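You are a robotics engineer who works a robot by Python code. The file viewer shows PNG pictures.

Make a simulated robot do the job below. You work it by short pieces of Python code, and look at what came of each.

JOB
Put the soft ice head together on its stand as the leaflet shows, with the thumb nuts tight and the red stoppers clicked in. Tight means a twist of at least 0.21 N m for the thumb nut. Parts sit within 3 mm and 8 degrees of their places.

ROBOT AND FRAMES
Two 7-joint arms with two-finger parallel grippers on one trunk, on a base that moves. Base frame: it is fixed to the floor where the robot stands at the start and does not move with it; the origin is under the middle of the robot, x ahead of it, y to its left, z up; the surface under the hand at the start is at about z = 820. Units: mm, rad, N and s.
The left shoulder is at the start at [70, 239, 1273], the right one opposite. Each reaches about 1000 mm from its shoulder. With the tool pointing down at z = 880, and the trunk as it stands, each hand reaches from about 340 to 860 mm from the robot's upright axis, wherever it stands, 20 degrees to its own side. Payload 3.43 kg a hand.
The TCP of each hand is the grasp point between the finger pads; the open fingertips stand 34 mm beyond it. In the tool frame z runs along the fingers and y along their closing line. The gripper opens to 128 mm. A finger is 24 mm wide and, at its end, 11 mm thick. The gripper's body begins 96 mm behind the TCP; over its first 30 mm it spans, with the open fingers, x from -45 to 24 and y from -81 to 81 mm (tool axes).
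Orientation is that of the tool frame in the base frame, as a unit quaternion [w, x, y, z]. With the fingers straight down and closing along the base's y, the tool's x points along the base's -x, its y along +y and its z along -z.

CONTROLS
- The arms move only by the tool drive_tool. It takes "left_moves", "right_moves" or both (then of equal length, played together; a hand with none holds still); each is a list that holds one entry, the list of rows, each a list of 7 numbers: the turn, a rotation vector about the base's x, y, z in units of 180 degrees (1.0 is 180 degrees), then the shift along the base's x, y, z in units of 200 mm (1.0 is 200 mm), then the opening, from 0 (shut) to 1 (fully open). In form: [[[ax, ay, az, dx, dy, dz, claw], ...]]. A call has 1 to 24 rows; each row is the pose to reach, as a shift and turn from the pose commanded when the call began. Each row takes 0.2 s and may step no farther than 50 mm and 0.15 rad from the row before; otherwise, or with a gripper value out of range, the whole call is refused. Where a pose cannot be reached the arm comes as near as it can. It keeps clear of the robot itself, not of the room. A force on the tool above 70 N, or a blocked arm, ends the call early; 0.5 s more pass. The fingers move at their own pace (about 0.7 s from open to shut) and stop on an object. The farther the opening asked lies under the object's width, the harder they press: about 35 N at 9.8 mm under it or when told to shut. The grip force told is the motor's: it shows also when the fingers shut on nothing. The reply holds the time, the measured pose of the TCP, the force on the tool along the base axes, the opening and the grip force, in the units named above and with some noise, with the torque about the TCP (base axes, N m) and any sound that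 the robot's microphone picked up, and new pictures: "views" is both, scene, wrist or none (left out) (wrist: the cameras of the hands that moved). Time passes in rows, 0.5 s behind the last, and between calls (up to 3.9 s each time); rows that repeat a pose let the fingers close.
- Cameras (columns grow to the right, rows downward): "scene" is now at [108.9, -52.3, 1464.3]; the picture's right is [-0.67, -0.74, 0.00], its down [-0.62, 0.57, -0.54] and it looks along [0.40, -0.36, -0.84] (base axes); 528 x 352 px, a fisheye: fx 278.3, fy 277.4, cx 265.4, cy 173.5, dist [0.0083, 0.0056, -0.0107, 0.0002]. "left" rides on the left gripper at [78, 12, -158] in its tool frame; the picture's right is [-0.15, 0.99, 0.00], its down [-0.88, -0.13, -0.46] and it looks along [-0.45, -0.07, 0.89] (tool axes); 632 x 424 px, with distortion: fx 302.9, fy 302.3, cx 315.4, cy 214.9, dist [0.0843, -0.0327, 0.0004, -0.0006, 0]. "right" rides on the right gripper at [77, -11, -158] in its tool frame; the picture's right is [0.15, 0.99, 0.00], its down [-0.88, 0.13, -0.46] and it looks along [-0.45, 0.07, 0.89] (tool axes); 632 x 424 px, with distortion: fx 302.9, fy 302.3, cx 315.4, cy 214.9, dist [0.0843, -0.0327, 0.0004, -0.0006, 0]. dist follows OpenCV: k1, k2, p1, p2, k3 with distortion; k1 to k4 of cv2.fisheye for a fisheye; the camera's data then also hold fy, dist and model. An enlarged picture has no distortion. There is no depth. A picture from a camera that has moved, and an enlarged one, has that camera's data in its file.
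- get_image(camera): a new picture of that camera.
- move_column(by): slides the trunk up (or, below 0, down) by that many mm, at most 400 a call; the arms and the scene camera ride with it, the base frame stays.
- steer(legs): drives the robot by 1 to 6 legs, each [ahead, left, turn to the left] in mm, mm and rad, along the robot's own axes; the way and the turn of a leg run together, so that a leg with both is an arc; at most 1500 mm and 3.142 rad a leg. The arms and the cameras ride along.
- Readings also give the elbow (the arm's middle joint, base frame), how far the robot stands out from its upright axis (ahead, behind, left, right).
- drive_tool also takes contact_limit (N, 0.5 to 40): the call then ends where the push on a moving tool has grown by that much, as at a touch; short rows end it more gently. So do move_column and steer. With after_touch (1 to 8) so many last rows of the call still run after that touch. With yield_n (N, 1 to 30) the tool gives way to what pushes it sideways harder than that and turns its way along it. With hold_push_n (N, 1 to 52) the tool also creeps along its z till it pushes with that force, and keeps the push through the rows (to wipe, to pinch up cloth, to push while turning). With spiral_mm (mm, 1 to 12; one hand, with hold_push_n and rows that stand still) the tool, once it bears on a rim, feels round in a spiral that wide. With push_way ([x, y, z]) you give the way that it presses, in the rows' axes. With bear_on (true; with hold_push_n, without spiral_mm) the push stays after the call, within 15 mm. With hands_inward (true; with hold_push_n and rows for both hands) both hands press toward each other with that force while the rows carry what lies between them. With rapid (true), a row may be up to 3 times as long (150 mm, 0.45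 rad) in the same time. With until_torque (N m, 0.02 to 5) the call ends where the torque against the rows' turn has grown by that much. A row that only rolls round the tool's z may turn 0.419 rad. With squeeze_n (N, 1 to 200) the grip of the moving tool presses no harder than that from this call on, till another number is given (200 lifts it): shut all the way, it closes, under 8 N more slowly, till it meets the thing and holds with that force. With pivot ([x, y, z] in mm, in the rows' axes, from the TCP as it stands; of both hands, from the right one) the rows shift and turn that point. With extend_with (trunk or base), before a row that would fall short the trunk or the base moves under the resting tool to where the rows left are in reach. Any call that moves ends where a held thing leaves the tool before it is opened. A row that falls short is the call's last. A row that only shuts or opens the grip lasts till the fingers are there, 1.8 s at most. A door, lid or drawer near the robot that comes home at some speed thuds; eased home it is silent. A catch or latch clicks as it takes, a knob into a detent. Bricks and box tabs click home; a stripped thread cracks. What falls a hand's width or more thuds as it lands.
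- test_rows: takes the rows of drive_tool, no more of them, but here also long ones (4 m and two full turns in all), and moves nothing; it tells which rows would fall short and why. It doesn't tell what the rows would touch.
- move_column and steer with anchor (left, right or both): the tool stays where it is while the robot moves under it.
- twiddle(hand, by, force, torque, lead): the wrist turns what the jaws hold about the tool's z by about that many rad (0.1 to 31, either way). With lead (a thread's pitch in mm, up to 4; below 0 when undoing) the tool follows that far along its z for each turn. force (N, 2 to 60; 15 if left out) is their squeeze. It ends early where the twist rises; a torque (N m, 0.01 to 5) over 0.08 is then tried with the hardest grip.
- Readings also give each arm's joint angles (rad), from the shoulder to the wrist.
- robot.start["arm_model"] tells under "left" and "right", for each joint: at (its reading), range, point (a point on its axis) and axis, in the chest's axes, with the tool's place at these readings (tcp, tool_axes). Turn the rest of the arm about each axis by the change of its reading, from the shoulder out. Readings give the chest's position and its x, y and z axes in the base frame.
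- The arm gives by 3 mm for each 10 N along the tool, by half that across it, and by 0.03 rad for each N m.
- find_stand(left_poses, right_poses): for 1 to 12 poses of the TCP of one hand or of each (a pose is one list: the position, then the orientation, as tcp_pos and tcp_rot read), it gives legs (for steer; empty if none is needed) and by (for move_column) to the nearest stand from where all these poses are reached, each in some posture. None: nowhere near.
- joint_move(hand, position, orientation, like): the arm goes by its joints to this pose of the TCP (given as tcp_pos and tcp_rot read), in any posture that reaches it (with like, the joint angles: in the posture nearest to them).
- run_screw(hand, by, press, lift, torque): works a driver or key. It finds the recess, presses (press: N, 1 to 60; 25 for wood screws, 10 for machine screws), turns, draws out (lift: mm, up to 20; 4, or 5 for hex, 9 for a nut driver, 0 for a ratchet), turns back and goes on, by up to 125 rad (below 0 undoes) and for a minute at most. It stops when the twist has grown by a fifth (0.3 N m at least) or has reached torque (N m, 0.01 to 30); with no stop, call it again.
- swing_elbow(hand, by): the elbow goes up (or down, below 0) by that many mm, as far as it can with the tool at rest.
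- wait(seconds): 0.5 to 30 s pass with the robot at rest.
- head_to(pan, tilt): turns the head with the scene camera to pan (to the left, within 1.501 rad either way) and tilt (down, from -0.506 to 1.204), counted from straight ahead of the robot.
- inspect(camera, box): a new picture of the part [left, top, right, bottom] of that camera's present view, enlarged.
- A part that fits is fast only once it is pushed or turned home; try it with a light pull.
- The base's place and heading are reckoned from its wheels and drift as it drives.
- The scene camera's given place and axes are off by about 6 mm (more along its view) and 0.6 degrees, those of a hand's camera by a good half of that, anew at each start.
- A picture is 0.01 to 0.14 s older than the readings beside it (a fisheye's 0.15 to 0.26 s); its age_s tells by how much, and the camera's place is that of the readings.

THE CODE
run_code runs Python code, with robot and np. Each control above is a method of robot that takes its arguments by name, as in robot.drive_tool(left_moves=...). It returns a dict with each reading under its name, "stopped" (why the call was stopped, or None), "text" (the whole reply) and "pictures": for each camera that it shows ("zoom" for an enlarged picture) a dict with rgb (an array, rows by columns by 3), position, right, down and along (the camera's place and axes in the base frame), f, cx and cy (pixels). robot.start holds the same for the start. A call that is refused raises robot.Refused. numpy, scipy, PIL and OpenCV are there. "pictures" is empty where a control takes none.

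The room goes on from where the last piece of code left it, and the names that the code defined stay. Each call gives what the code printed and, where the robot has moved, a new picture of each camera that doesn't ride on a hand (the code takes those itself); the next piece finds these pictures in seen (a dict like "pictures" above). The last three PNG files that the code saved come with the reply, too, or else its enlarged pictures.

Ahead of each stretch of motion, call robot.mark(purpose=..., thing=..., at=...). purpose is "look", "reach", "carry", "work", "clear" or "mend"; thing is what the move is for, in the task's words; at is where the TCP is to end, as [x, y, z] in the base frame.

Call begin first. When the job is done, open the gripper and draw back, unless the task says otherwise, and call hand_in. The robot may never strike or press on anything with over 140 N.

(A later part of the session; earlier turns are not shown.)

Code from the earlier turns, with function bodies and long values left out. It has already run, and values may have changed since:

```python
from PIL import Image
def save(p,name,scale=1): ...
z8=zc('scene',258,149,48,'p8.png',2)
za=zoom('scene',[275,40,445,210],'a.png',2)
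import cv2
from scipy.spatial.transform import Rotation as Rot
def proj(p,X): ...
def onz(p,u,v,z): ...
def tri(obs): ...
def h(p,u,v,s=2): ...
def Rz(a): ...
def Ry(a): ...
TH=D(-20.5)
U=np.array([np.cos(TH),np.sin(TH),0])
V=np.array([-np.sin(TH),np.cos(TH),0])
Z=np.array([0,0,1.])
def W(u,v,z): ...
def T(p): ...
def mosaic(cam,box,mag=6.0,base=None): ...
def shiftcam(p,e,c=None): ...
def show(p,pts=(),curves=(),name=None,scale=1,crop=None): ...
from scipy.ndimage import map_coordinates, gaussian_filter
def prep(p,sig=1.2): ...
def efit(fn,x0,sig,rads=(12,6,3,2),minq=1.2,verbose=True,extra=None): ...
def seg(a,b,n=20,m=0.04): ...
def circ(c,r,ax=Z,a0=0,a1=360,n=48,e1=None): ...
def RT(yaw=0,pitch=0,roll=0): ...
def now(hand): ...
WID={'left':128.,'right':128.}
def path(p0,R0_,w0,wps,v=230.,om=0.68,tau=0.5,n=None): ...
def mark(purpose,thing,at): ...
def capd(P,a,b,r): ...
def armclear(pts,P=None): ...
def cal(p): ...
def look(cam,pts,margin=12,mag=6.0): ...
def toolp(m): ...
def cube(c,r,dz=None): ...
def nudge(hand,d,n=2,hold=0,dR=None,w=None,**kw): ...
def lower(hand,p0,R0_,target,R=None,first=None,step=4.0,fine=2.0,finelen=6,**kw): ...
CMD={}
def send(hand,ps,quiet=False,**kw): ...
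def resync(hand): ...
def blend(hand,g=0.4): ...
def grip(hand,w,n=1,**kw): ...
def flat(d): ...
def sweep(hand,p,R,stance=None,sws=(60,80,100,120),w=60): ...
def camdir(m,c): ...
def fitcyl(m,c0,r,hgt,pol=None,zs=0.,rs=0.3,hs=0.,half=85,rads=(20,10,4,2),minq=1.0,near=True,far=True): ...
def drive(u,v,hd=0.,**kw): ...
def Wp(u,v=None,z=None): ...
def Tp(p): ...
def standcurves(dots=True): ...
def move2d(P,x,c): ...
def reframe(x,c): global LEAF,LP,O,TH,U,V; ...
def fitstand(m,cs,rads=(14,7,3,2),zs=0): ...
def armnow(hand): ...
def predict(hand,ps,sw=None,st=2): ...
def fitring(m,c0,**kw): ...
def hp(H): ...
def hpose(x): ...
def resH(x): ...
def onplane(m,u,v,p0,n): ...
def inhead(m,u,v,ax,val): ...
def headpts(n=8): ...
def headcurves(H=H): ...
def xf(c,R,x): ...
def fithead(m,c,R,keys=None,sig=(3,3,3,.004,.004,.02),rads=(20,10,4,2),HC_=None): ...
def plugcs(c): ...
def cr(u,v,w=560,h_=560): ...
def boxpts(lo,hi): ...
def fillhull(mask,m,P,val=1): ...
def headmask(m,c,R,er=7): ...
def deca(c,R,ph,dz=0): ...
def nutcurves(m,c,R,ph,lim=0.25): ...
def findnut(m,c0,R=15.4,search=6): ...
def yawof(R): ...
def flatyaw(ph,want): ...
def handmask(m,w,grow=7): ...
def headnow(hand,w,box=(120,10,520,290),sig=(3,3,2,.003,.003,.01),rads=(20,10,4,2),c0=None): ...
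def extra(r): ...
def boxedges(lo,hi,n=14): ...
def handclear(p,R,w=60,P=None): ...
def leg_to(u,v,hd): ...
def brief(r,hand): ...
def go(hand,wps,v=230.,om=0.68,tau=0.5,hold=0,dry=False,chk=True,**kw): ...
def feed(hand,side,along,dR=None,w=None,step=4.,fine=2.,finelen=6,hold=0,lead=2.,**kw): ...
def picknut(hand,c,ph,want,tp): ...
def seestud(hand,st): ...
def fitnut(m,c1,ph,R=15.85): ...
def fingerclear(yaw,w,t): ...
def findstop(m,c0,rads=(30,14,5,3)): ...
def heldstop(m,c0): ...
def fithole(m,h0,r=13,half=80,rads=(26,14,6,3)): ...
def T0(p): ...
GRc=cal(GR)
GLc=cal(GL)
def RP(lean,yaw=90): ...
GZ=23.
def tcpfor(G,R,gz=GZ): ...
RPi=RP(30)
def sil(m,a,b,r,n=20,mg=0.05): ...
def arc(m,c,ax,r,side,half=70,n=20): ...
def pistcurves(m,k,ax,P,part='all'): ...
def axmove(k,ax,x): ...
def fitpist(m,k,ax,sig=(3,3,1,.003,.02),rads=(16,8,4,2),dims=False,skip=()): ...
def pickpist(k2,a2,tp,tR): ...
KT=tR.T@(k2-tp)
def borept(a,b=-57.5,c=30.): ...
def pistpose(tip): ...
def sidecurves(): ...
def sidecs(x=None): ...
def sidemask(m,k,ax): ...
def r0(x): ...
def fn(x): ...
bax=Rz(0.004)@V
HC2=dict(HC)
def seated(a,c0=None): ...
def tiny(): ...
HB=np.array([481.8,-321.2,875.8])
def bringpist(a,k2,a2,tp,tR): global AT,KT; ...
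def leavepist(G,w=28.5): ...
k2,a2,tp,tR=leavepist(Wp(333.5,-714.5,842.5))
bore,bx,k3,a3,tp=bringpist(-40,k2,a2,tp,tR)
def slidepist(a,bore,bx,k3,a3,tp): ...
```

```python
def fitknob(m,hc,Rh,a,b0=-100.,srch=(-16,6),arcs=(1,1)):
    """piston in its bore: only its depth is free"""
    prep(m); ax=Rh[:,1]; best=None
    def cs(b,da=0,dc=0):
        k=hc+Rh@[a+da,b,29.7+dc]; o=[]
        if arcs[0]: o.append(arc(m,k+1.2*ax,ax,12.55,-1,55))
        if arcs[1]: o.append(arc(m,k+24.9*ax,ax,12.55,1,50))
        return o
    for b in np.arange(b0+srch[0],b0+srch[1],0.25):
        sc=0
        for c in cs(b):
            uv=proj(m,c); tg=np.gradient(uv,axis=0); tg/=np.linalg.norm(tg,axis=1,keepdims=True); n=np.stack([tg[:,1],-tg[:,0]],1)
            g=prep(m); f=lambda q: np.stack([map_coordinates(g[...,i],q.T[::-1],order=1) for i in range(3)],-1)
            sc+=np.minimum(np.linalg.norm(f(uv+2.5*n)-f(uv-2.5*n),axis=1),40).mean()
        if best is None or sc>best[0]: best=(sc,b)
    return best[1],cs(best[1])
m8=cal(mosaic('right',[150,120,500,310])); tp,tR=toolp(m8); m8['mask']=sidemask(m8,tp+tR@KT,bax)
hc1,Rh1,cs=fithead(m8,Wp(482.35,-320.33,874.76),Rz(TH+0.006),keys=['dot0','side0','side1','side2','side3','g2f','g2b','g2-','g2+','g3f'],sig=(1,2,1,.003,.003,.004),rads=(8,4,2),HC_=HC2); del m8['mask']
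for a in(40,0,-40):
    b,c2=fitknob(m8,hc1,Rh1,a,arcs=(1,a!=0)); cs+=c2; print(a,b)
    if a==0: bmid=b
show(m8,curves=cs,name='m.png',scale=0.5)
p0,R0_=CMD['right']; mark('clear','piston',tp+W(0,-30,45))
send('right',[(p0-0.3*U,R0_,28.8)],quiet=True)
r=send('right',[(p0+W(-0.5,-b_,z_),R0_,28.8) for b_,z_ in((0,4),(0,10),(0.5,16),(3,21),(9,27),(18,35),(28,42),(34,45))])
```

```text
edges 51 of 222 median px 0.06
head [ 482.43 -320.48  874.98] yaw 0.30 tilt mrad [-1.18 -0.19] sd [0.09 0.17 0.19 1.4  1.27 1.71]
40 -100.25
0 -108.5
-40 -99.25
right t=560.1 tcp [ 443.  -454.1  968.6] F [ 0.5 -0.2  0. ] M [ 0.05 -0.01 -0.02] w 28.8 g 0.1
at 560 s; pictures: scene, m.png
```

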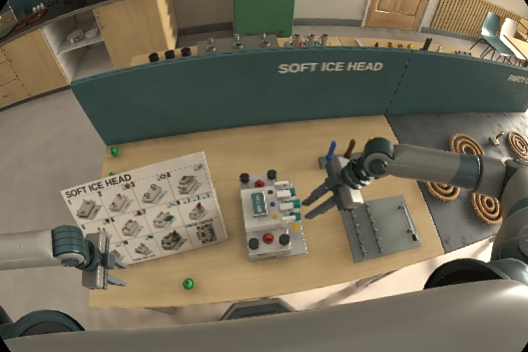

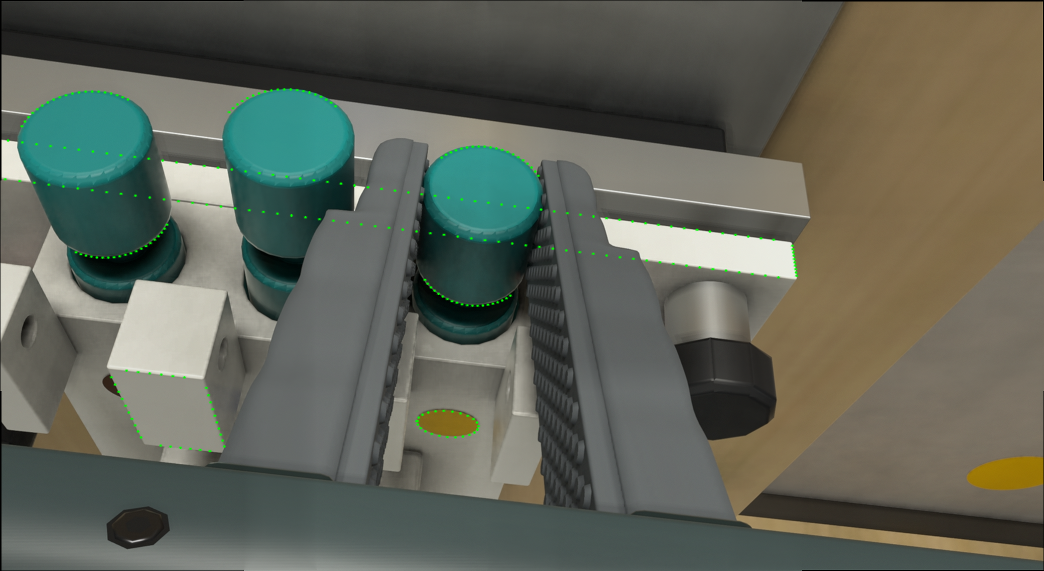

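```python
def fingmask(m,w):
    tp,tR=toolp(m); fm=np.zeros(m['rgb'].shape[:2],np.uint8)
    for sy in(-1,1):
        fillhull(fm,m,tp+boxpts((-12.5,sy*(w/2-.7),-10),(12.5,sy*(w/2+12),35))@tR.T); fillhull(fm,m,tp+boxpts((-13,sy*(w/2-.7),-96),(13,sy*(w/2+17.5),-8))@tR.T)
    fillhull(fm,m,tp+boxpts((-45,-85,-130),(25,85,-95))@tR.T)
    return cv2.dilate(fm,np.ones((9,9),np.uint8))==0
def knobs(w,which=(40,0,-40),box=(130,110,500,310),arcs=(1,0)):
    m=cal(mosaic('right',list(box))); mk=fingmask(m,w).astype(np.uint8)
    for a in(-40,0,40): fillhull(mk,m,np.vstack([circ(borept(a,b),14.5,ax=V) for b in(-111,-57)]),0)
    m['mask']=mk>0
    hc1,Rh1,cs=fithead(m,Wp(482,-320.6,875.6),Rz(TH+0.006),keys=['side0','side1','side2','side3','g0f','g1f','g2f','g3f','g2b','g1b','lugg1','lugg-1'],sig=(1.5,2,1.5,.003,.003,.004),rads=(16,8,4,2),HC_=HC2); del m['mask']
    out={}
    for a in which: b,c2=fitknob(m,hc1,Rh1,a,arcs=arcs); cs+=c2; out[a]=b
    print('knob ends',out); show(m,curves=cs,name='m.png',scale=0.5); return out,hc1,Rh1,m
out,hc1,Rh1,m=knobs(28.8); tp,tR=toolp(m)
lead=-12*RPi[:,0]+34.5*RPi[:,2]
def pushpose(b): return hc1+Rh1@[0,b,30]-lead+(CMD['right'][0]-tp)*0.5
mark('mend','middle piston',pushpose(-100))
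P1,P2=pushpose(-117),pushpose(-103.5)
r=go('right',[(P1+W(0,-6,25),RPi,10,120),(P1,RPi,10,80)],tau=0.4)
r=feed('right',[0,0,0],P2-P1,step=3,fine=2,lead=3,hold=1,contact_limit=5)
out,hc1,Rh1,m=knobs(10)
```

```text
edges 70 of 212 median px 0.07
head [ 481.99 -320.19  876.36] yaw 0.40 tilt mrad [ 0.5  -2.15] sd [0.11 0.21 0.24 1.31 1.85 2.21]
knob ends {40: np.float64(-99.75), 0: np.float64(-108.0), -40: np.float64(-99.25)}
right t=561.6 tcp [ 481.2 -465.4  931.4] F [ 0.7 -0.7 -0.1] M [ 0.    0.02 -0.02] w 9.6 g 0.1
   at [ 482.  -465.1  929.9] off [-0.6  0.2 -0.8] rot mrad [ 3.2  0.4 -1.7] q [ 0.75  0.94 -1.38  1.88  1.34 -0.85 -0.78]
right t=563.2 tcp [ 482.7 -451.9  928.9] F [ 0.2 -0.3  0.1] M [-0.09 -0.01 -0.01] w 9.6 g 0.0
   at [ 481.6 -452.2  929.3]
edges 71 of 212 median px 0.09
head [ 480.79 -320.83  875.26] yaw 0.09 tilt mrad [-4.32 -0.69] sd [0.04 0.06 0.1  1.16 0.45 0.66]
knob ends {40: np.float64(-100.25), 0: np.float64(-101.75), -40: np.float64(-99.25)}
at 563 s; pictures: scene, m.png
```

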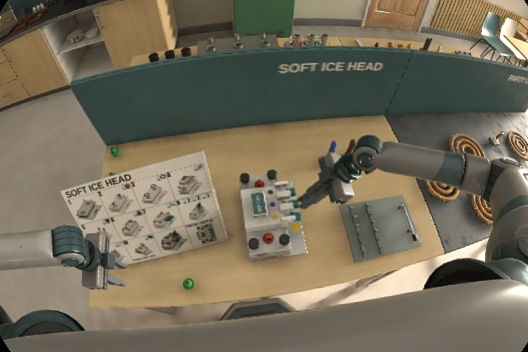

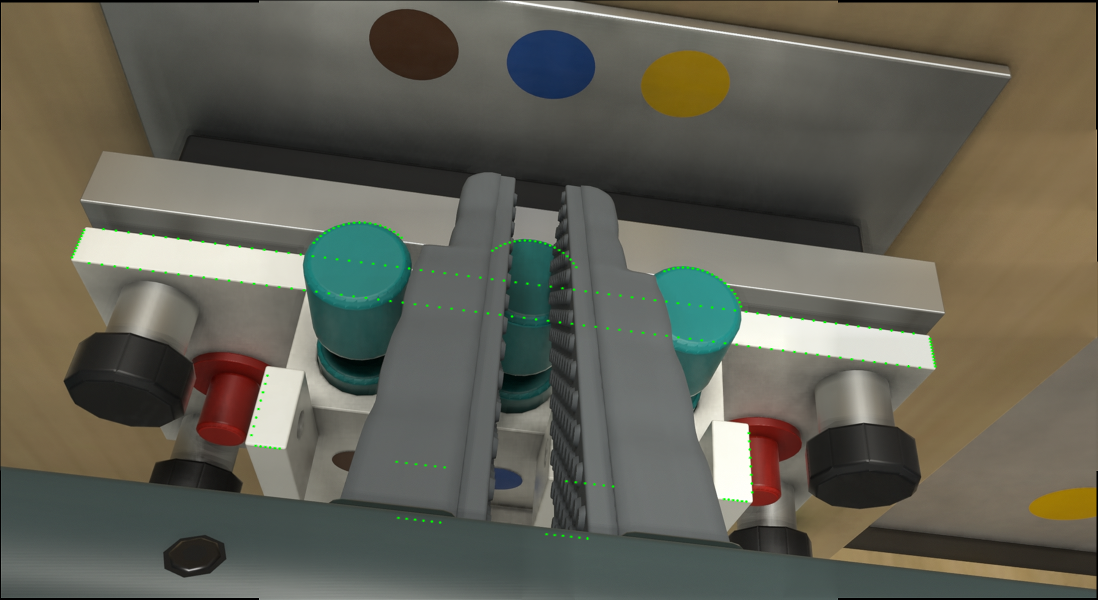

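```python
r=feed('right',[0,0,0],bax*1.8,lead=1.8,hold=1)
out,hc1,Rh1,m=knobs(10)
zac=shiftcam(cal({**za,'cam':'scene'}),[-3.7,1.14,0,0,0,.00344],np.zeros(3))
for nm,a_,g_,l_ in(('blue top',(491,300),(882,412),(323,127)),('brown top',(587,276),(785,401),(211,143)),('yellow top',(680,252),(685,389),(100,158)),('blue hole',(457,420),(861,335),(362,70)),('brown hole',(543,396),(773,324),(263,82)),('yellow hole',(630,370),(684,314),None)):
    ob=[h(zac,*a_),(GRc,g_[0]*2,g_[1]*2)]+([(GLc,l_[0]*2,l_[1]*2)] if l_ else []); X,e=tri(ob); print(nm,T0(X).round(1),e.round(1))
sL=look('scene',cube(Wp(665,-650,890),90,70),margin=0); save(sL,'s.png',1.6)
zl=cv2.resize(z8['rgb'][90:215,170:370],None,fx=4,fy=4,interpolation=cv2.INTER_CUBIC); Image.fromarray(zl).save('l.png')
```

```text
right t=563.7 tcp [ 483.6 -452.1  929.7] F [-0.   0.1  0. ] M [ 0.03 -0.04  0.03] w 9.6 g 0.1
   at [ 481.8 -450.5  929.4]
edges 69 of 212 median px 0.09
head [ 480.73 -320.31  876.12] yaw 0.60 tilt mrad [ 3.71 -0.03] sd [0.04 0.07 0.11 1.45 0.44 0.64]
knob ends {40: np.float64(-100.0), 0: np.float64(-100.75), -40: np.float64(-99.75)}
blue top [ 664.7 -582.2  940.1] [0.5 0.3 0.6]
brown top [ 664.3 -652.   940.3] [1.  0.6 0.9]
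yellow top [ 663.9 -722.5  940.1] [0.9 0.5 0.8]
blue hole [ 655.4 -582.3  855.5] [1.8 1.  1.1]
brown hole [ 655.2 -651.7  854.3] [0.8 1.4 0.8]
yellow hole [ 655.3 -722.1  856. ] [1. 1.]
at 564 s; pictures: scene, m.png, s.png, l.png
```

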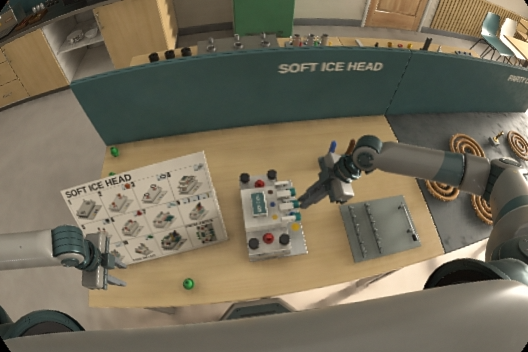

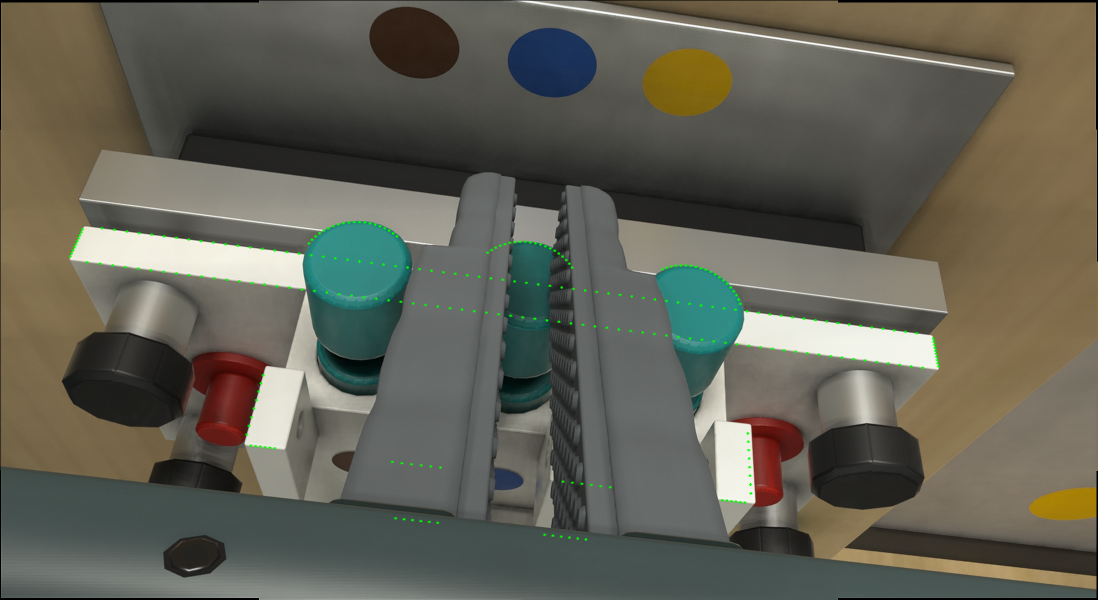

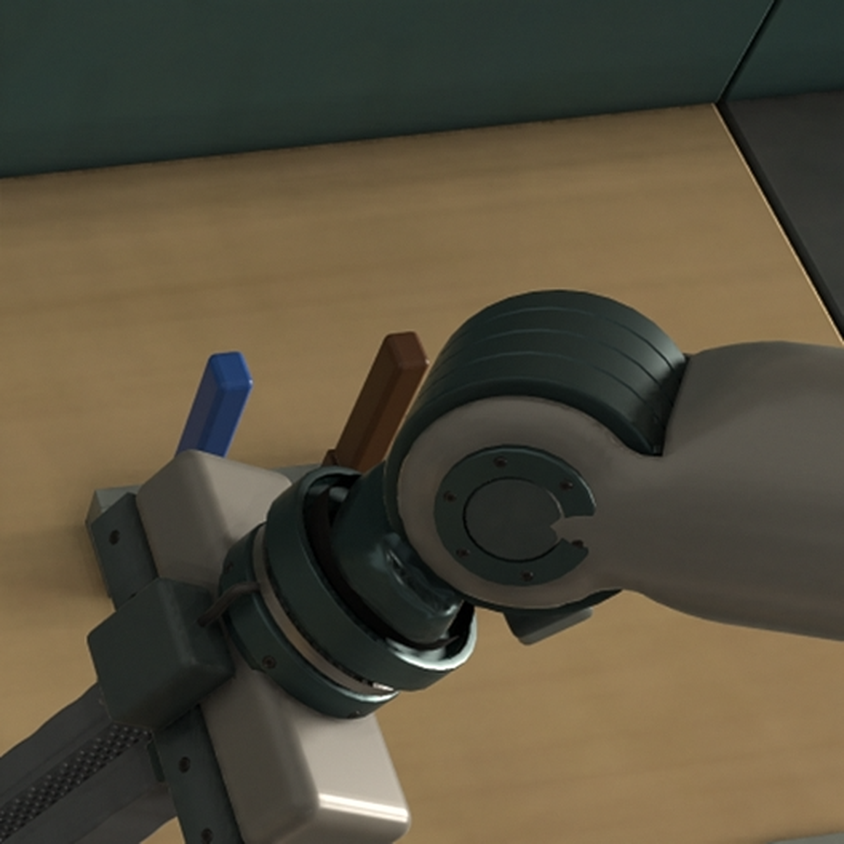

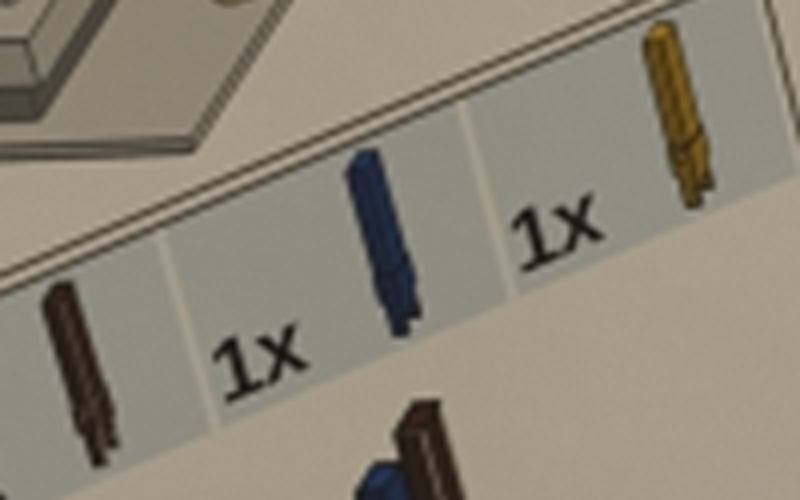

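```python
LV={'brown':np.array([662.5,-651.5,940.2]),'blue':np.array([662.7,-581.7,940.2]),'yellow':np.array([662.2,-722,940.2])}
p0,R0_=CMD['right']; lv=Wp(LV['brown'])
mark('reach','brown lever',lv+[0,0,5])
r=go('right',[(p0+W(0,-25,15),RPi,12,130),(Wp(560,-580,1015),RP(12),30),(lv+[0,0,75],RT(90),34),(lv+[0,0,44],RT(90),34,110)])
m3=look('right',cube(lv,18,3)+cube(lv-100*Z,18,3),margin=10); tp,tR=toolp(m3)
def rect(c,ha,hb,R=None,n=8):
    R=Rz(TH) if R is None else R; P=[c+R@[sa*ha,sb*hb,0] for sa,sb in((-1,-1),(1,-1),(1,1),(-1,1))]
    return [seg(P[i],P[(i+1)%4],n,.15) for i in range(4)]
show(m3,curves=rect(lv,8,7.5)+rect(lv-76*Z,9.5,8.5)+rect(lv-94*Z,9.5,8.5),name='m.png',scale=1.5);
```

```text
right t=566.6 tcp [ 663.  -653.5  983.1] F [ 0.7 -0.3 -0.1] M [-0.01 -0.    0.03] w 34.1 g 0.0
   at [ 662.1 -651.7  983.6] off [-0.4 -0.2 -0.6] rot mrad [ 1.   0.4 -1.7] q [ 1.1   0.83 -1.43  1.38  1.29 -1.31 -1.01]
at 567 s; pictures: scene, m.png
```

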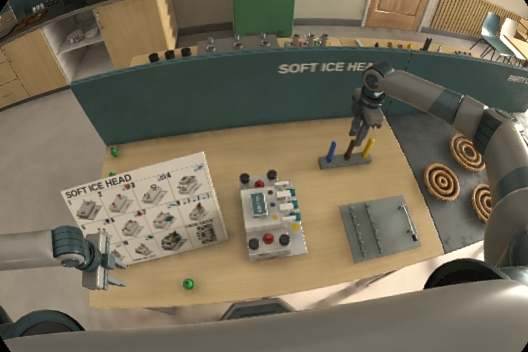

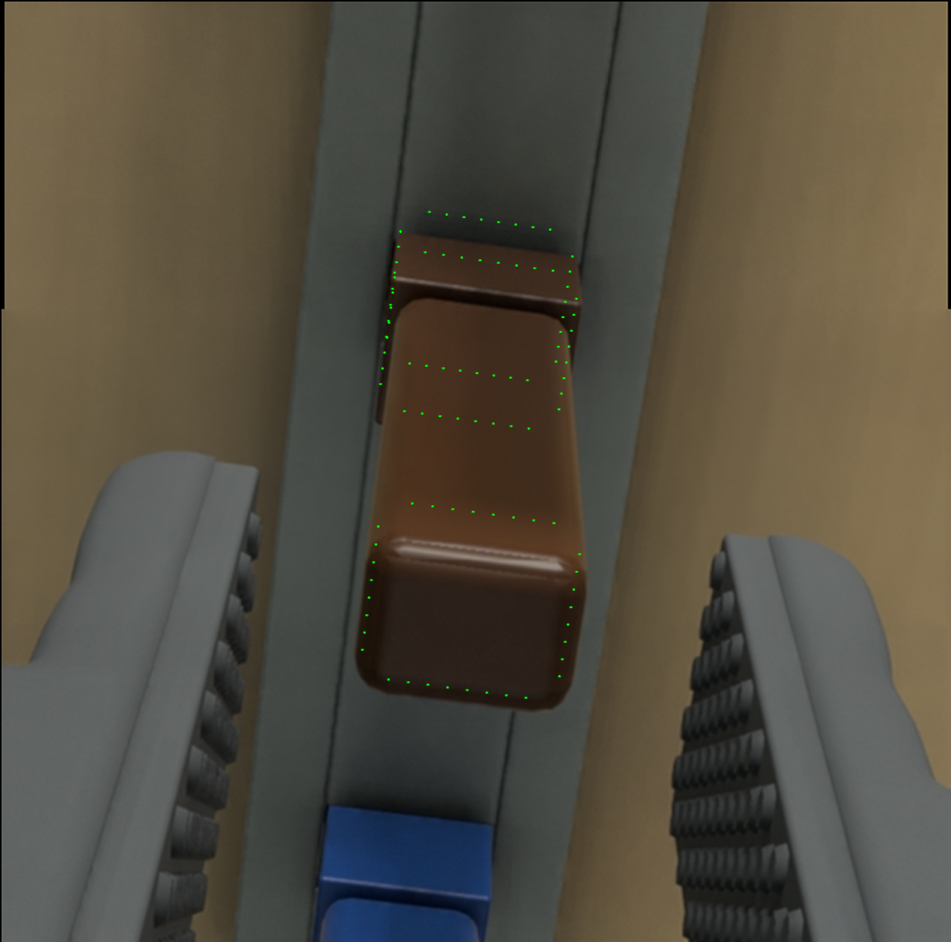

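```python
f=lambda u,v,z: Tp(onz(m3,(u+.5)/1.5-.5,(v+.5)/1.5-.5,z)).round(2)
print('top l/r',f(359,630,938),f(578,650,938),'far',f(463,703,939.3),'near',f(478,555,939.3)); print('hub top',f(392,277,864),f(580,303,864),'bottom',f(398,234,846),f(579,255,846))
tl,tr_=f(359,630,938),f(578,650,938); lc=Wp((tl[0]+tr_[0])/2,(f(463,703,939.3)[1]+f(478,555,939.3)[1])/2,940.2); print(Tp(lc))
def picklever(lc,tp):
    p0,R0_=CMD['right']; d=flat(lc-tp)
    send('right',path(p0,R0_,WID['right'],[(p0+d+[0,0,-8],R0_,28,60),(p0+d+[0,0,943-tp[2]],R0_,28,90)],tau=0.3),quiet=True)
    return grip('right',4)
picklever(lc,tp)
tp,tR=now('right'); zg=tp[2]
def slot(a): return Wp(HB)+Rz(0.005)@W(a,-67.8,0)
s0=slot(40)
mark('carry','brown lever',s0*[1,1,0]+[0,0,1022])
r=go('right',[(tp+[0,0,45],RT(90),4,120),(Wp(600,-600,1075),RT(90),4),(s0*[1,1,0]+W(0,-10,1088),RT(90),4),(s0*[1,1,0]+[0,0,1080],RT(90),4,80)])
mw=cal(mosaic('right',[170,60,480,270])); tp,tR=toolp(mw); mw['mask']=fingmask(mw,17)
hc1,Rh1,cs=fithead(mw,Wp(HB),Rz(TH+0.005),sig=(2,2,1.5,.003,.003,.005)); del mw['mask']
show(mw,curves=cs,name='m.png',scale=0.7)
ms=look('scene',cube(tp-75*Z,25,75),margin=0); save(ms,'s.png',1.8)
```

```text
top l/r [ 670.92 -646.99  938.  ] [ 653.14 -647.81  938.  ] far [ 661.8  -642.41  939.3 ] near [ 662.35 -655.17  939.3 ]
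hub top [ 672.16 -656.87  864.  ] [ 652.49 -656.98  864.  ] bottom [ 672.18 -657.04  846.  ] [ 652.24 -657.61  846.  ]
[ 662.03 -648.79  940.2 ]
right t=569.1 tcp [ 661.9 -649.6  942.4] F [-0.9  0.3 -0.6] M [-0.02 -0.03  0.02] w 16.8 g 35.4
right t=572.0 tcp [ 521.3 -387.7 1080.6] F [-1.3  0.5 -0.1] M [-0.01  0.01  0.  ] w 16.8 g 35.2
   at [ 522.5 -386.9 1081.4] off [0.3 1.9 1.4] rot mrad [-0.8  1.4 -0.7] q [ 1.17  0.59 -1.44  2.04  1.22 -1.63 -0.16]
edges 109 of 392 median px 0.13
head [ 482.41 -321.11  876.53] yaw 0.34 tilt mrad [-0.17 -0.93] sd [0.03 0.14 0.11 1.75 0.6  0.53]
at 572 s; pictures: scene, m.png, s.png
```

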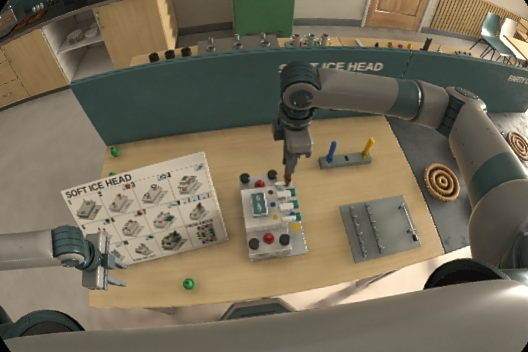

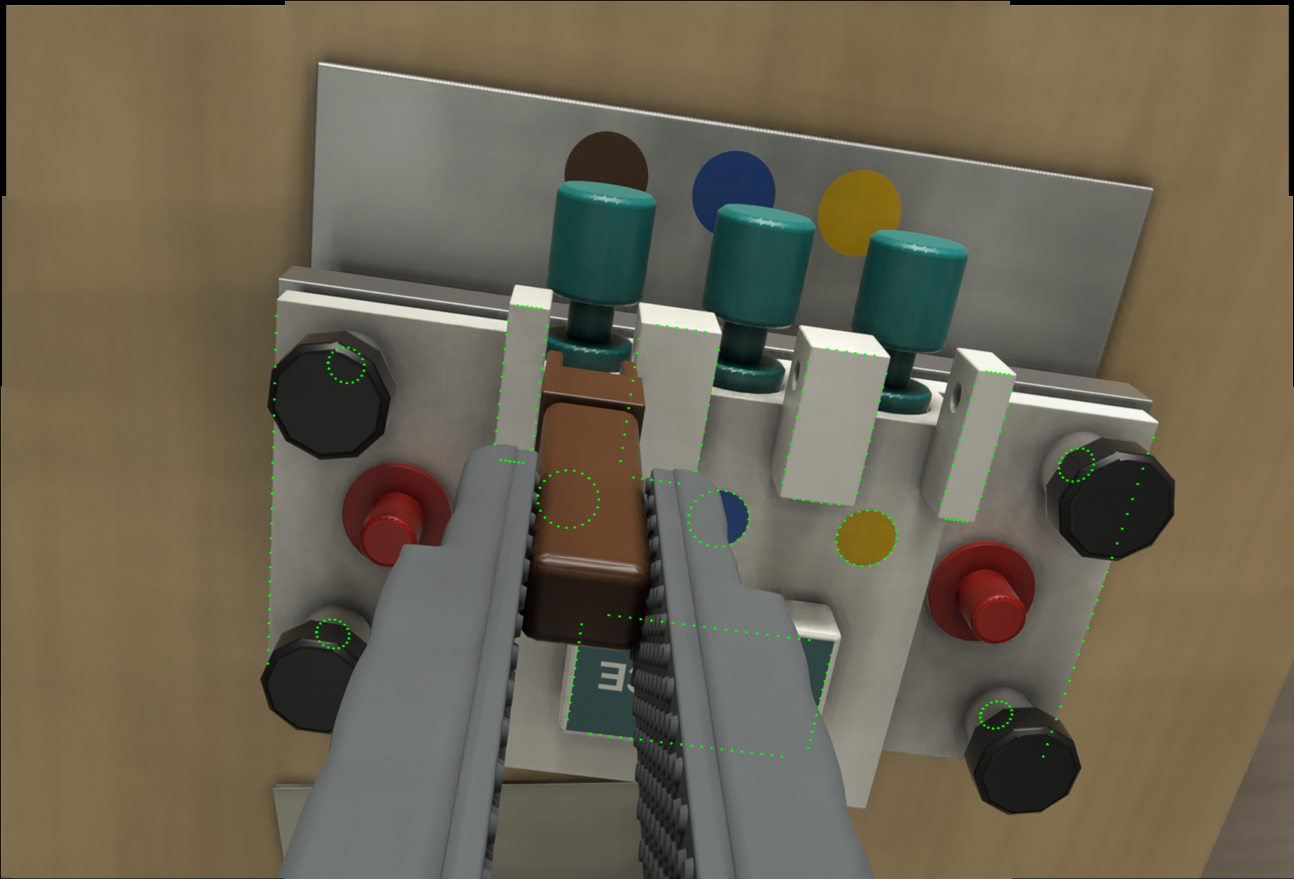

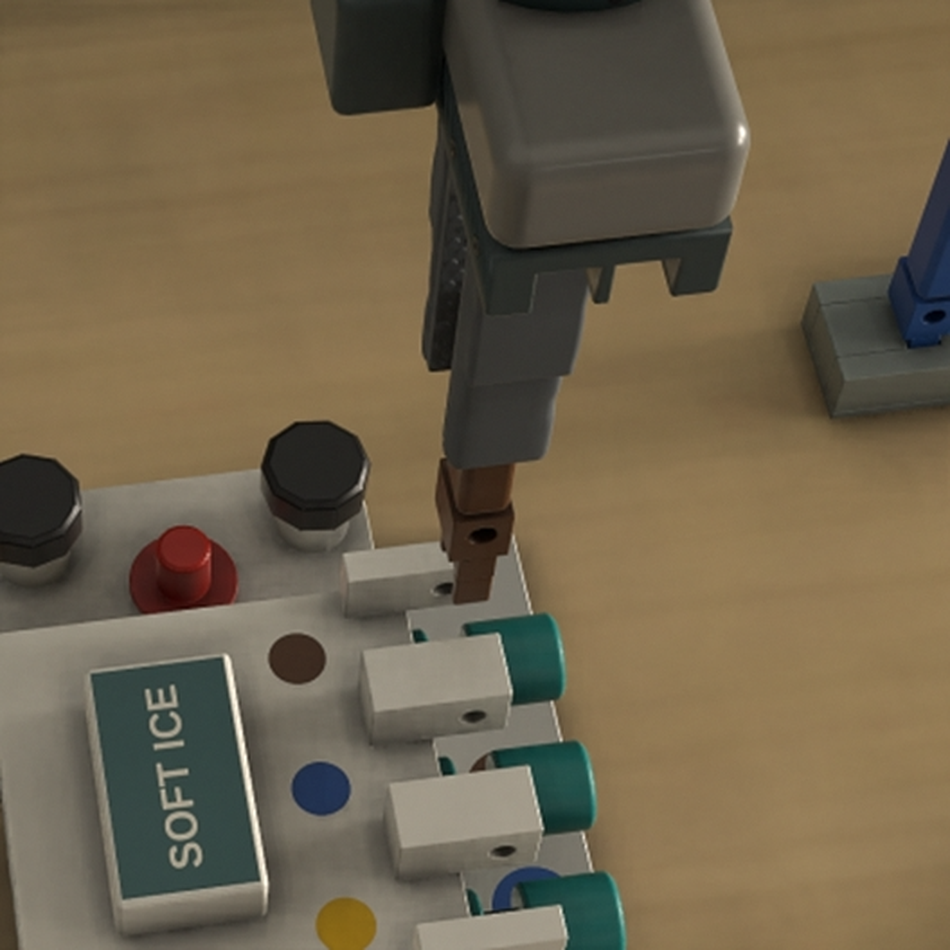

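```python
LD=dict(ha=10,hb=8,h0=9.5,h1=-9.5,fb=5,fz=-35,fa=6.8,ga=8.9,gb=7,top=85)
def levercurves(c,R,L=LD):
    """c: middle of the pin hole; seen from the -b side"""
    P=lambda a,b,z: c+R@[a,b,z]; ha,hb=L['ha'],L['hb']
    o=[seg(P(-ha,-hb,L['h0']),P(ha,-hb,L['h0']),14,.1),seg(P(-L['fa'],-hb,L['h1']),P(L['fa'],-hb,L['h1']),12,.08)]
    for s_ in(-1,1):
        o+=[seg(P(s_*ha,-hb,L['h0']),P(s_*ha,-hb,L['h1']),8,.15),seg(P(s_*ha,-L['fb'],L['fz']),P(s_*L['fa'],-L['fb'],L['fz']),4,.3)]
        o+=[seg(P(s_*L['ga'],-L['gb']+1.6,L['h0']+2),P(s_*L['ga'],-L['gb']+1.6,L['top']-38),12,.05)]
    o+=[seg(P(-6,L['gb']-.6,L['top']-.6),P(6,L['gb']-.6,L['top']-.6),12,.05)]
    return o
lc0=tp+tR@[0,0,zg-855]; Rl=Rz(TH)
cs=levercurves(lc0,Rl)
neck=[circ(hc1+Rh1@[40,b,29.7],12.5,ax=Rh1[:,1],a0=-70,a1=70,n=20,e1=Z) for b in(-74,-61.6)]
show(mw,curves=cs+neck,name='m.png',scale=3,crop=(2150,1050,2950,2000));
```

```text
at 572 s; pictures: m.png
```

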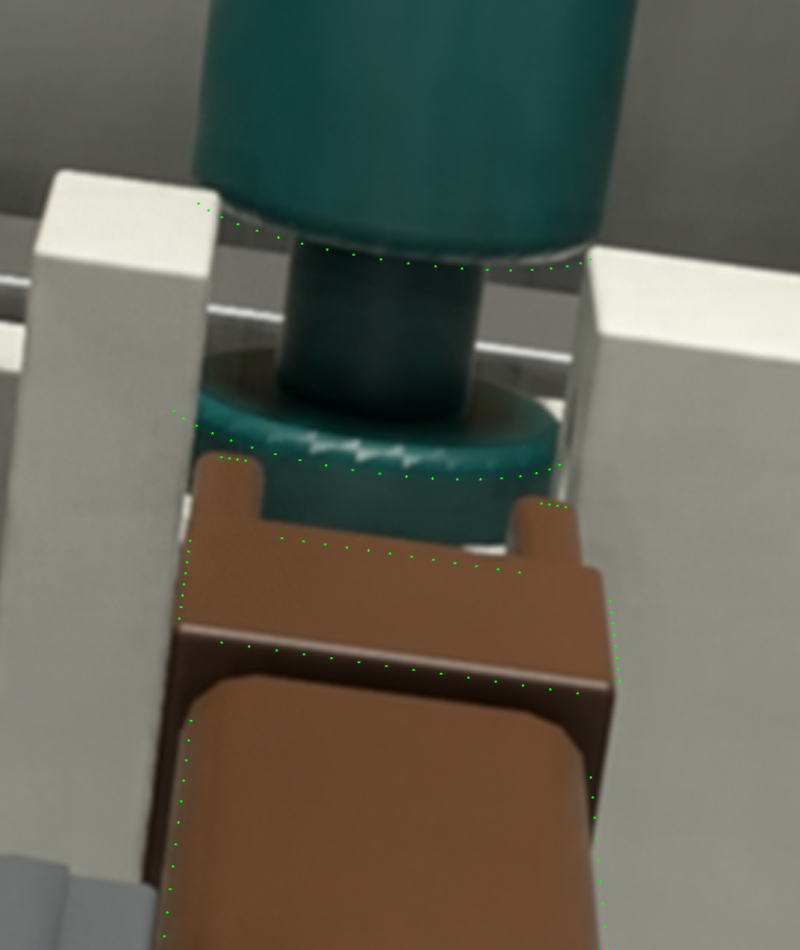

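```python
def fitlever(m,c0,rads=(8,4,3),dims=False):
    prep(m)
    def fn(x):
        c,R=xf(c0,Rz(TH),[x[0],x[1],0,x[2],x[3],x[4]]); return [(m,k) for k in levercurves(c,R,dict(LD,ha=LD['ha']+x[5],ga=LD['ga']+x[6],gb=LD['gb']+x[7]))]
    x=efit(fn,np.zeros(8),[1.5,1.5,.006,.006,.005]+([.3,.3,.5] if dims else [0,0,0]),rads=rads,minq=0.8); print(x*[1,1,1e3,1e3,1e3,1,1,1],efit.per)
    c,R=xf(c0,Rz(TH),[x[0],x[1],0,x[2],x[3],x[4]]); return c,R,[k[1] for k in fn(x)],x
lc1,Rl1,cs,x=fitlever(mw,lc0+W(0.25,-0.45,0),dims=True)
inh=lambda p: Rh1.T@(p-hc1)
g=lambda u,v,c: inh(onplane(mw,(2150+u+.5)/3-.5,(1050+v+.5)/3-.5,hc1+Rh1[:,2]*c,Rh1[:,2]))
print('hole',inh(lc1),'fork',inh(lc1+Rl1@[0,0,-35]),'neck ends',g(375,421,35.4),g(400,260,41.3),'lug faces',g(207,276,68.3),g(601,334,68.3))
show(mw,curves=cs,name='m.png',scale=1.5,crop=(1050,500,1500,1450));
```

```text
edges 62 of 86 median px 0.15
[ 0.09  0.21 -1.66  1.96  2.33  0.02  0.03  0.01] [(12, 14), (0, 12), (8, 8), (4, 4), (6, 12), (8, 8), (4, 4), (11, 12), (9, 12)]
hole [ 39.9  -66.18 116.02] fork [ 39.83 -66.27  81.02] neck ends [ 39.68 -63.    35.4 ] [ 39.65 -73.91  41.3 ] lug faces [ 50.47 -77.34  68.3 ] [ 29.17 -77.22  68.3 ]
at 572 s; pictures: m.png
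```

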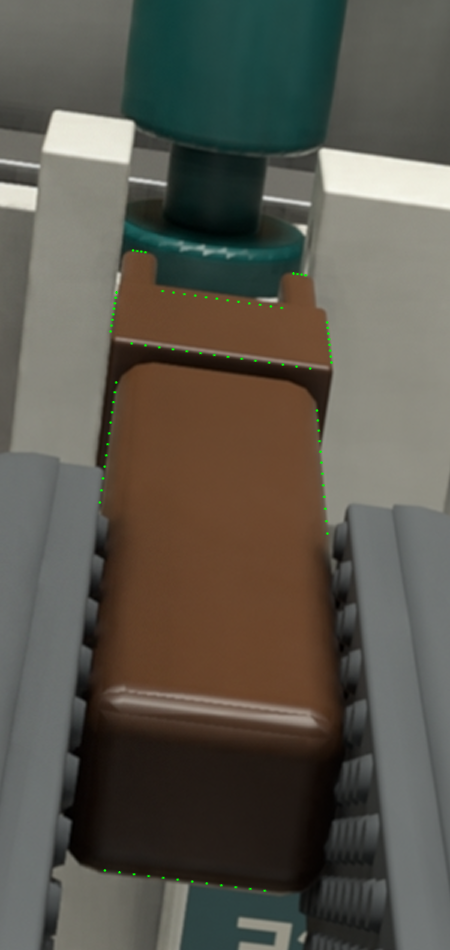

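```python
LD.update(h1=-9.0)
r=feed('right',W(0,-1.9,0),[0,0,-61],step=4,fine=2,finelen=8,contact_limit=3.5)
def seelever(a,w=17,box=(170,60,480,280)):
    mw=cal(mosaic('right',list(box))); tp,tR=toolp(mw); mk=fingmask(mw,w).astype(np.uint8)
    for aa in PLACED: fillhull(mk,mw,slot(aa)+boxpts((-11,-9,45),(11,9,146)) @Rz(TH).T,0)
    fillhull(mk,mw,tp+boxpts((-9,-11,0),(9,11,100))@tR.T,0); mw['mask']=mk>0
    hc1,Rh1,cs=fithead(mw,Wp(HB),Rz(TH+0.005),sig=(2,2,1.5,.003,.003,.005)); del mw['mask']
    lc1,Rl1,cs2,x=fitlever(mw,tp+tR@LT,rads=(12,6,3)); hole=Rh1.T@(lc1-hc1); fork=Rh1.T@(lc1+Rl1@[0,0,-35]-hc1)
    print('hole',hole,'fork',fork); show(mw,curves=cs+cs2,name='m.png',scale=0.55); return mw,hc1,Rh1,hole,fork
PLACED=[]; LT=tR.T@(lc1-tp); print(LT)
mw,hc1,Rh1,hole,fork=seelever(40)
```

```text
right t=576.0 tcp [ 521.9 -391.5 1020.2] F [-0.7  0.2 -0.3] M [ 0.03  0.   -0.02] w 16.8 g 35.2
   at [ 522.2 -389.8 1019.9]
[ 0.24 -0.34 88.86]
edges 92 of 392 median px 0.10
head [ 481.61 -321.1   876.24] yaw 0.23 tilt mrad [-0.38  2.71] sd [0.03 0.12 0.09 1.43 0.55 0.49]
edges 46 of 86 median px 0.18
[-0.02 -0.01 -2.04  1.66  2.85  0.    0.    0.  ] [(13, 14), (0, 12), (4, 8), (0, 4), (5, 12), (6, 8), (1, 4), (9, 12), (8, 12)]
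hole [ 40.46 -69.33  54.6 ] fork [ 40.39 -69.31  19.6 ]
at 576 s; pictures: scene, m.png
```

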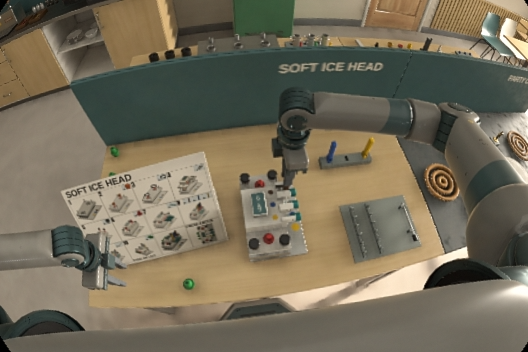

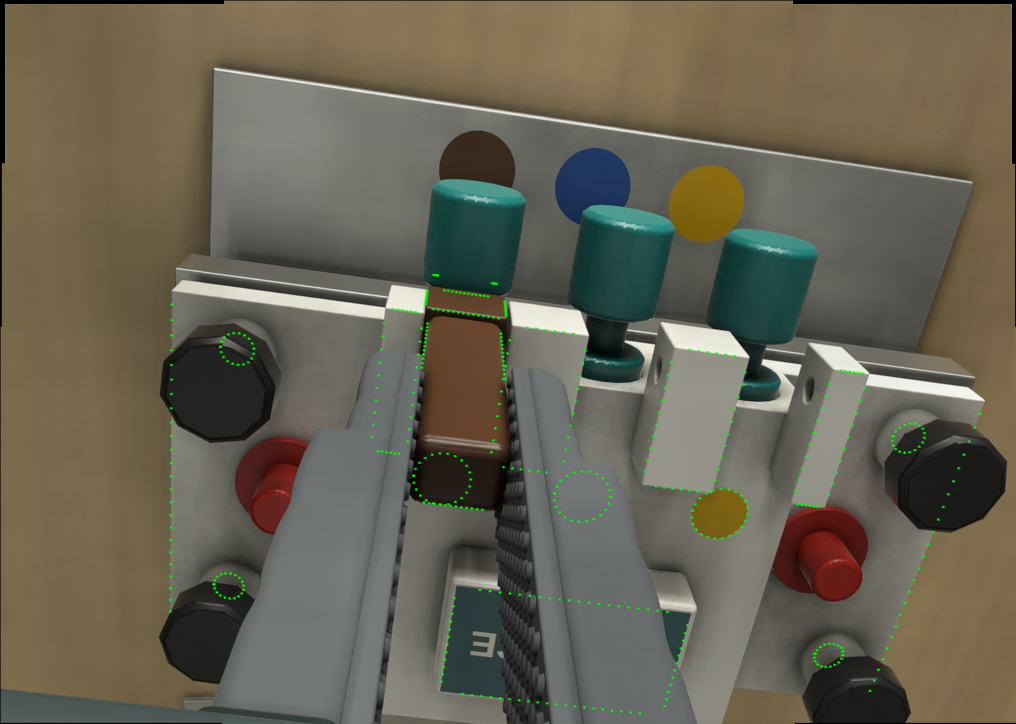

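```python
r=feed('right',W(-0.2,1.3,0),[0,0,-5],step=1,fine=1,lead=1,hold=2,contact_limit=3)
mw,hc1,Rh1,hole,fork=seelever(40)
ms=look('scene',cube(slot(40)+60*Z,25,25),margin=0); show(ms,name='s.png',scale=2,crop=(228,228,828,828));
```

```text
right t=577.0 tcp [ 522.8 -390.1 1018.9] F [-0.4  0.3 -0.5] M [-0.04  0.02  0.03] w 16.8 g 34.9
  NOTE: stopped in row 3 (right hand): the force on the tool changed by as much as was asked; the commanded pose now lies on the row's line, as far along as t {}
   at [ 522.  -388.9 1018.6]
edges 84 of 392 median px 0.10
head [ 481.5  -320.66  875.47] yaw 0.20 tilt mrad [-0.42  0.76] sd [0.03 0.12 0.09 1.39 0.48 0.49]
edges 46 of 86 median px 0.23
[-0.08 -0.03 -2.19  1.65  2.4   0.    0.    0.  ] [(10, 14), (0, 12), (5, 8), (0, 4), (7, 12), (6, 8), (0, 4), (8, 12), (10, 12)]
hole [ 40.4  -68.72  54.2 ] fork [ 40.33 -68.77  19.2 ]
at 577 s; pictures: scene, m.png, s.png
```

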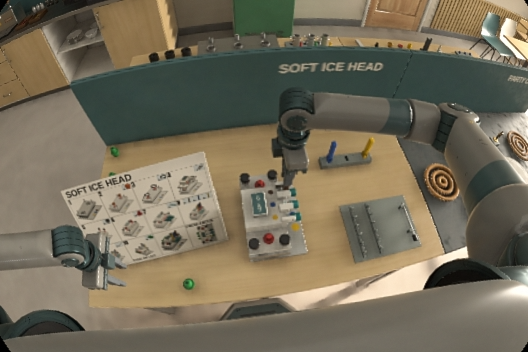

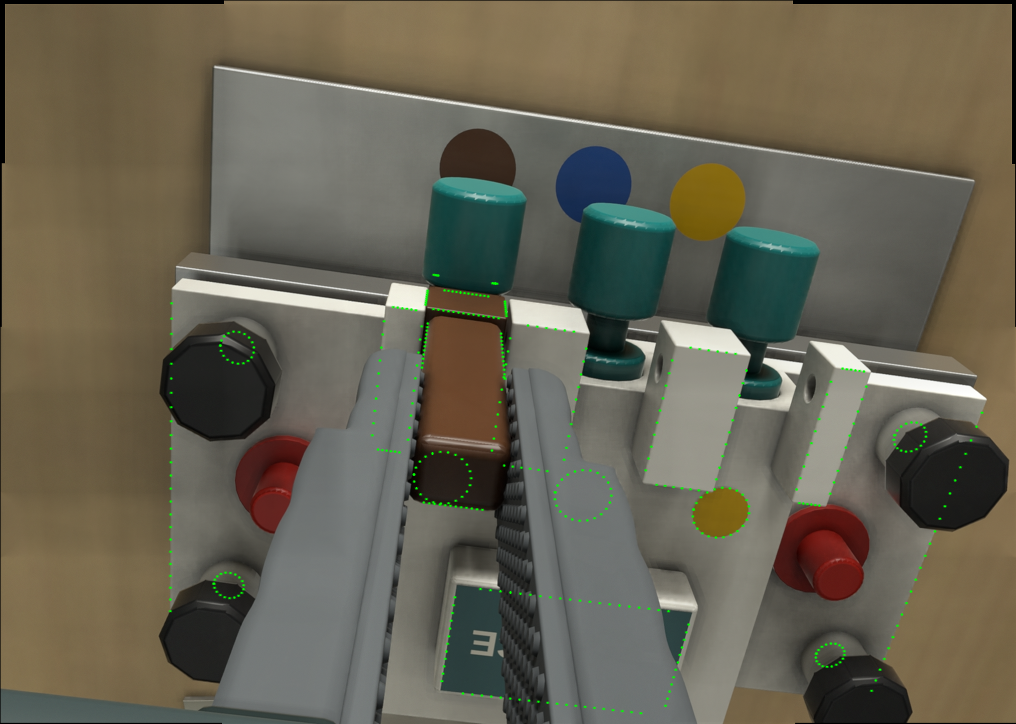

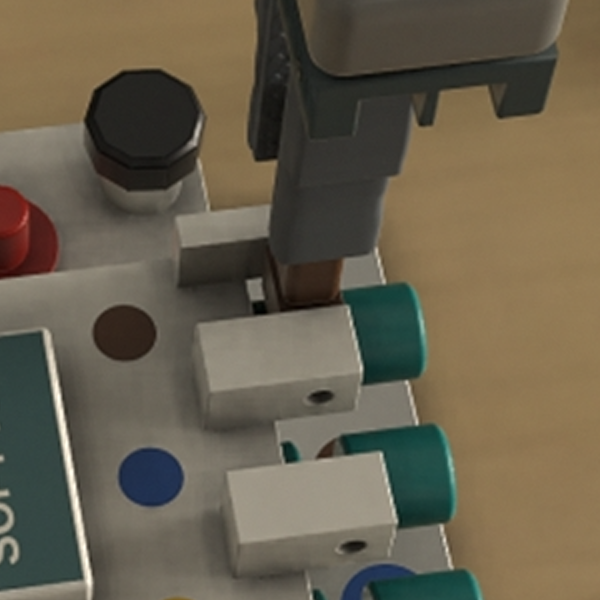

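```python
hcs,Rhs,cs=fithead(ms,Wp(HB)+W(2,0,0),Rz(TH+0.005),keys=['dot2','dot1','g2f','g2b','g2-','g2+','g1f','g1b','g1-','g1+','g3b','g3-'],sig=(3,3,0.01,0,0,.003),rads=(8,4,2))
Ph=lambda a,b,c: hcs+Rhs@[a,b,c]
pr=lambda a,b,c: (proj(ms,Ph(a,b,c))+.5)*2-.5-228
print('lug holes now',pr(10.6,-67.8,58),pr(-29.3,-67.8,58),'seen (320,396) (352,546)')
# earlier picture (hover): same camera, other crop, scale 1.8
off=np.mean([np.array(o)/1.8-proj(ms,Ph(a,-67.8,58)) for a,o in((50.7,(444,589)),(10.6,(474,716)),(-29.3,(505,851)))],0)
print([((proj(ms,Ph(a,-67.8,58))+off)*1.8).round(1) for a in(50.7,10.6,-29.3)])
for nm,uv in(('hub top',(484,515)),('hole',(483,535)),('hub bottom',(480,556)),('prong end',(472,602))):
    q=np.array(uv)/1.8-off; print(nm,Rhs.T@(onplane(ms,q[0],q[1],Ph(29.9,0,0),Rhs[:,0])-hcs))
q=(np.array([310,301])+228+.5)/2-.5; print('handle foot now',Rhs.T@(onplane(ms,q[0],q[1],Ph(31.4,0,0),Rhs[:,0])-hcs))
show(ms,curves=cs+[seg(Ph(30.4,-76.5,c),Ph(30.4,-60.5,c),8,0) for c in(64,68)],name='s.png',scale=5,crop=(1050,1100,1650,1700));
```

```text
edges 91 of 128 median px 0.21
head [ 482.97 -324.38  875.8 ] yaw 0.23 tilt mrad [0. 0.] sd [0.12 0.1  0.01 0.   0.   2.05]
lug holes now [319.2  396.89] [351.72 546.09] seen (320,396) (352,546)
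[array([446. , 588.6]), array([473.9, 716.6]), array([503.1, 850.8])]
hub top [ 29.9  -68.45 131.88]
hole [ 29.9  -69.   121.82]
hub bottom [ 29.9  -69.07 111.14]
prong end [ 29.9  -68.84  86.91]
handle foot now [ 31.4  -68.78  68.62]
at 577 s; pictures: s.png
```

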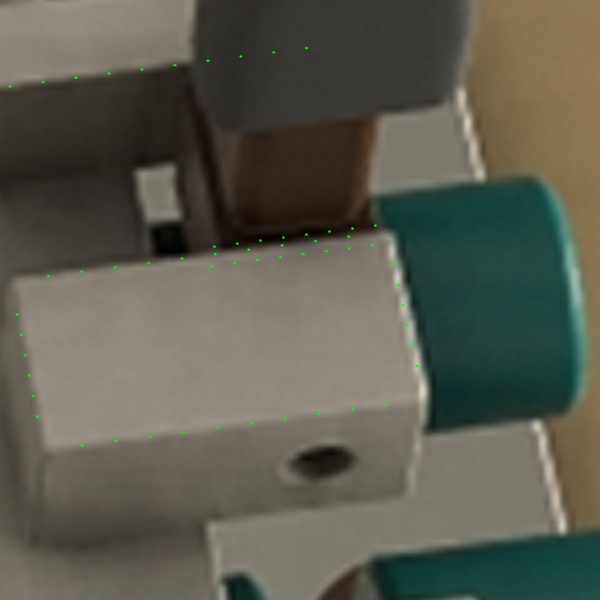

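```python
Pw=lambda a,b,c: hc1+Rh1@[a,b,c]
uv=proj(mw,Pw(40,-76,66)).astype(int)
im=show(mw,curves=[seg(Pw(10,-77.3,68.4),Pw(60,-77.3,68.4),50,0),seg(Pw(10,-77.3,48.4),Pw(60,-77.3,48.4),50,0)],scale=3,crop=(uv[0]*3-500,uv[1]*3-300,uv[0]*3+500,uv[1]*3+250),name='m.png'); print(uv)
```

```text
[849 580]
at 577 s; pictures: m.png
```

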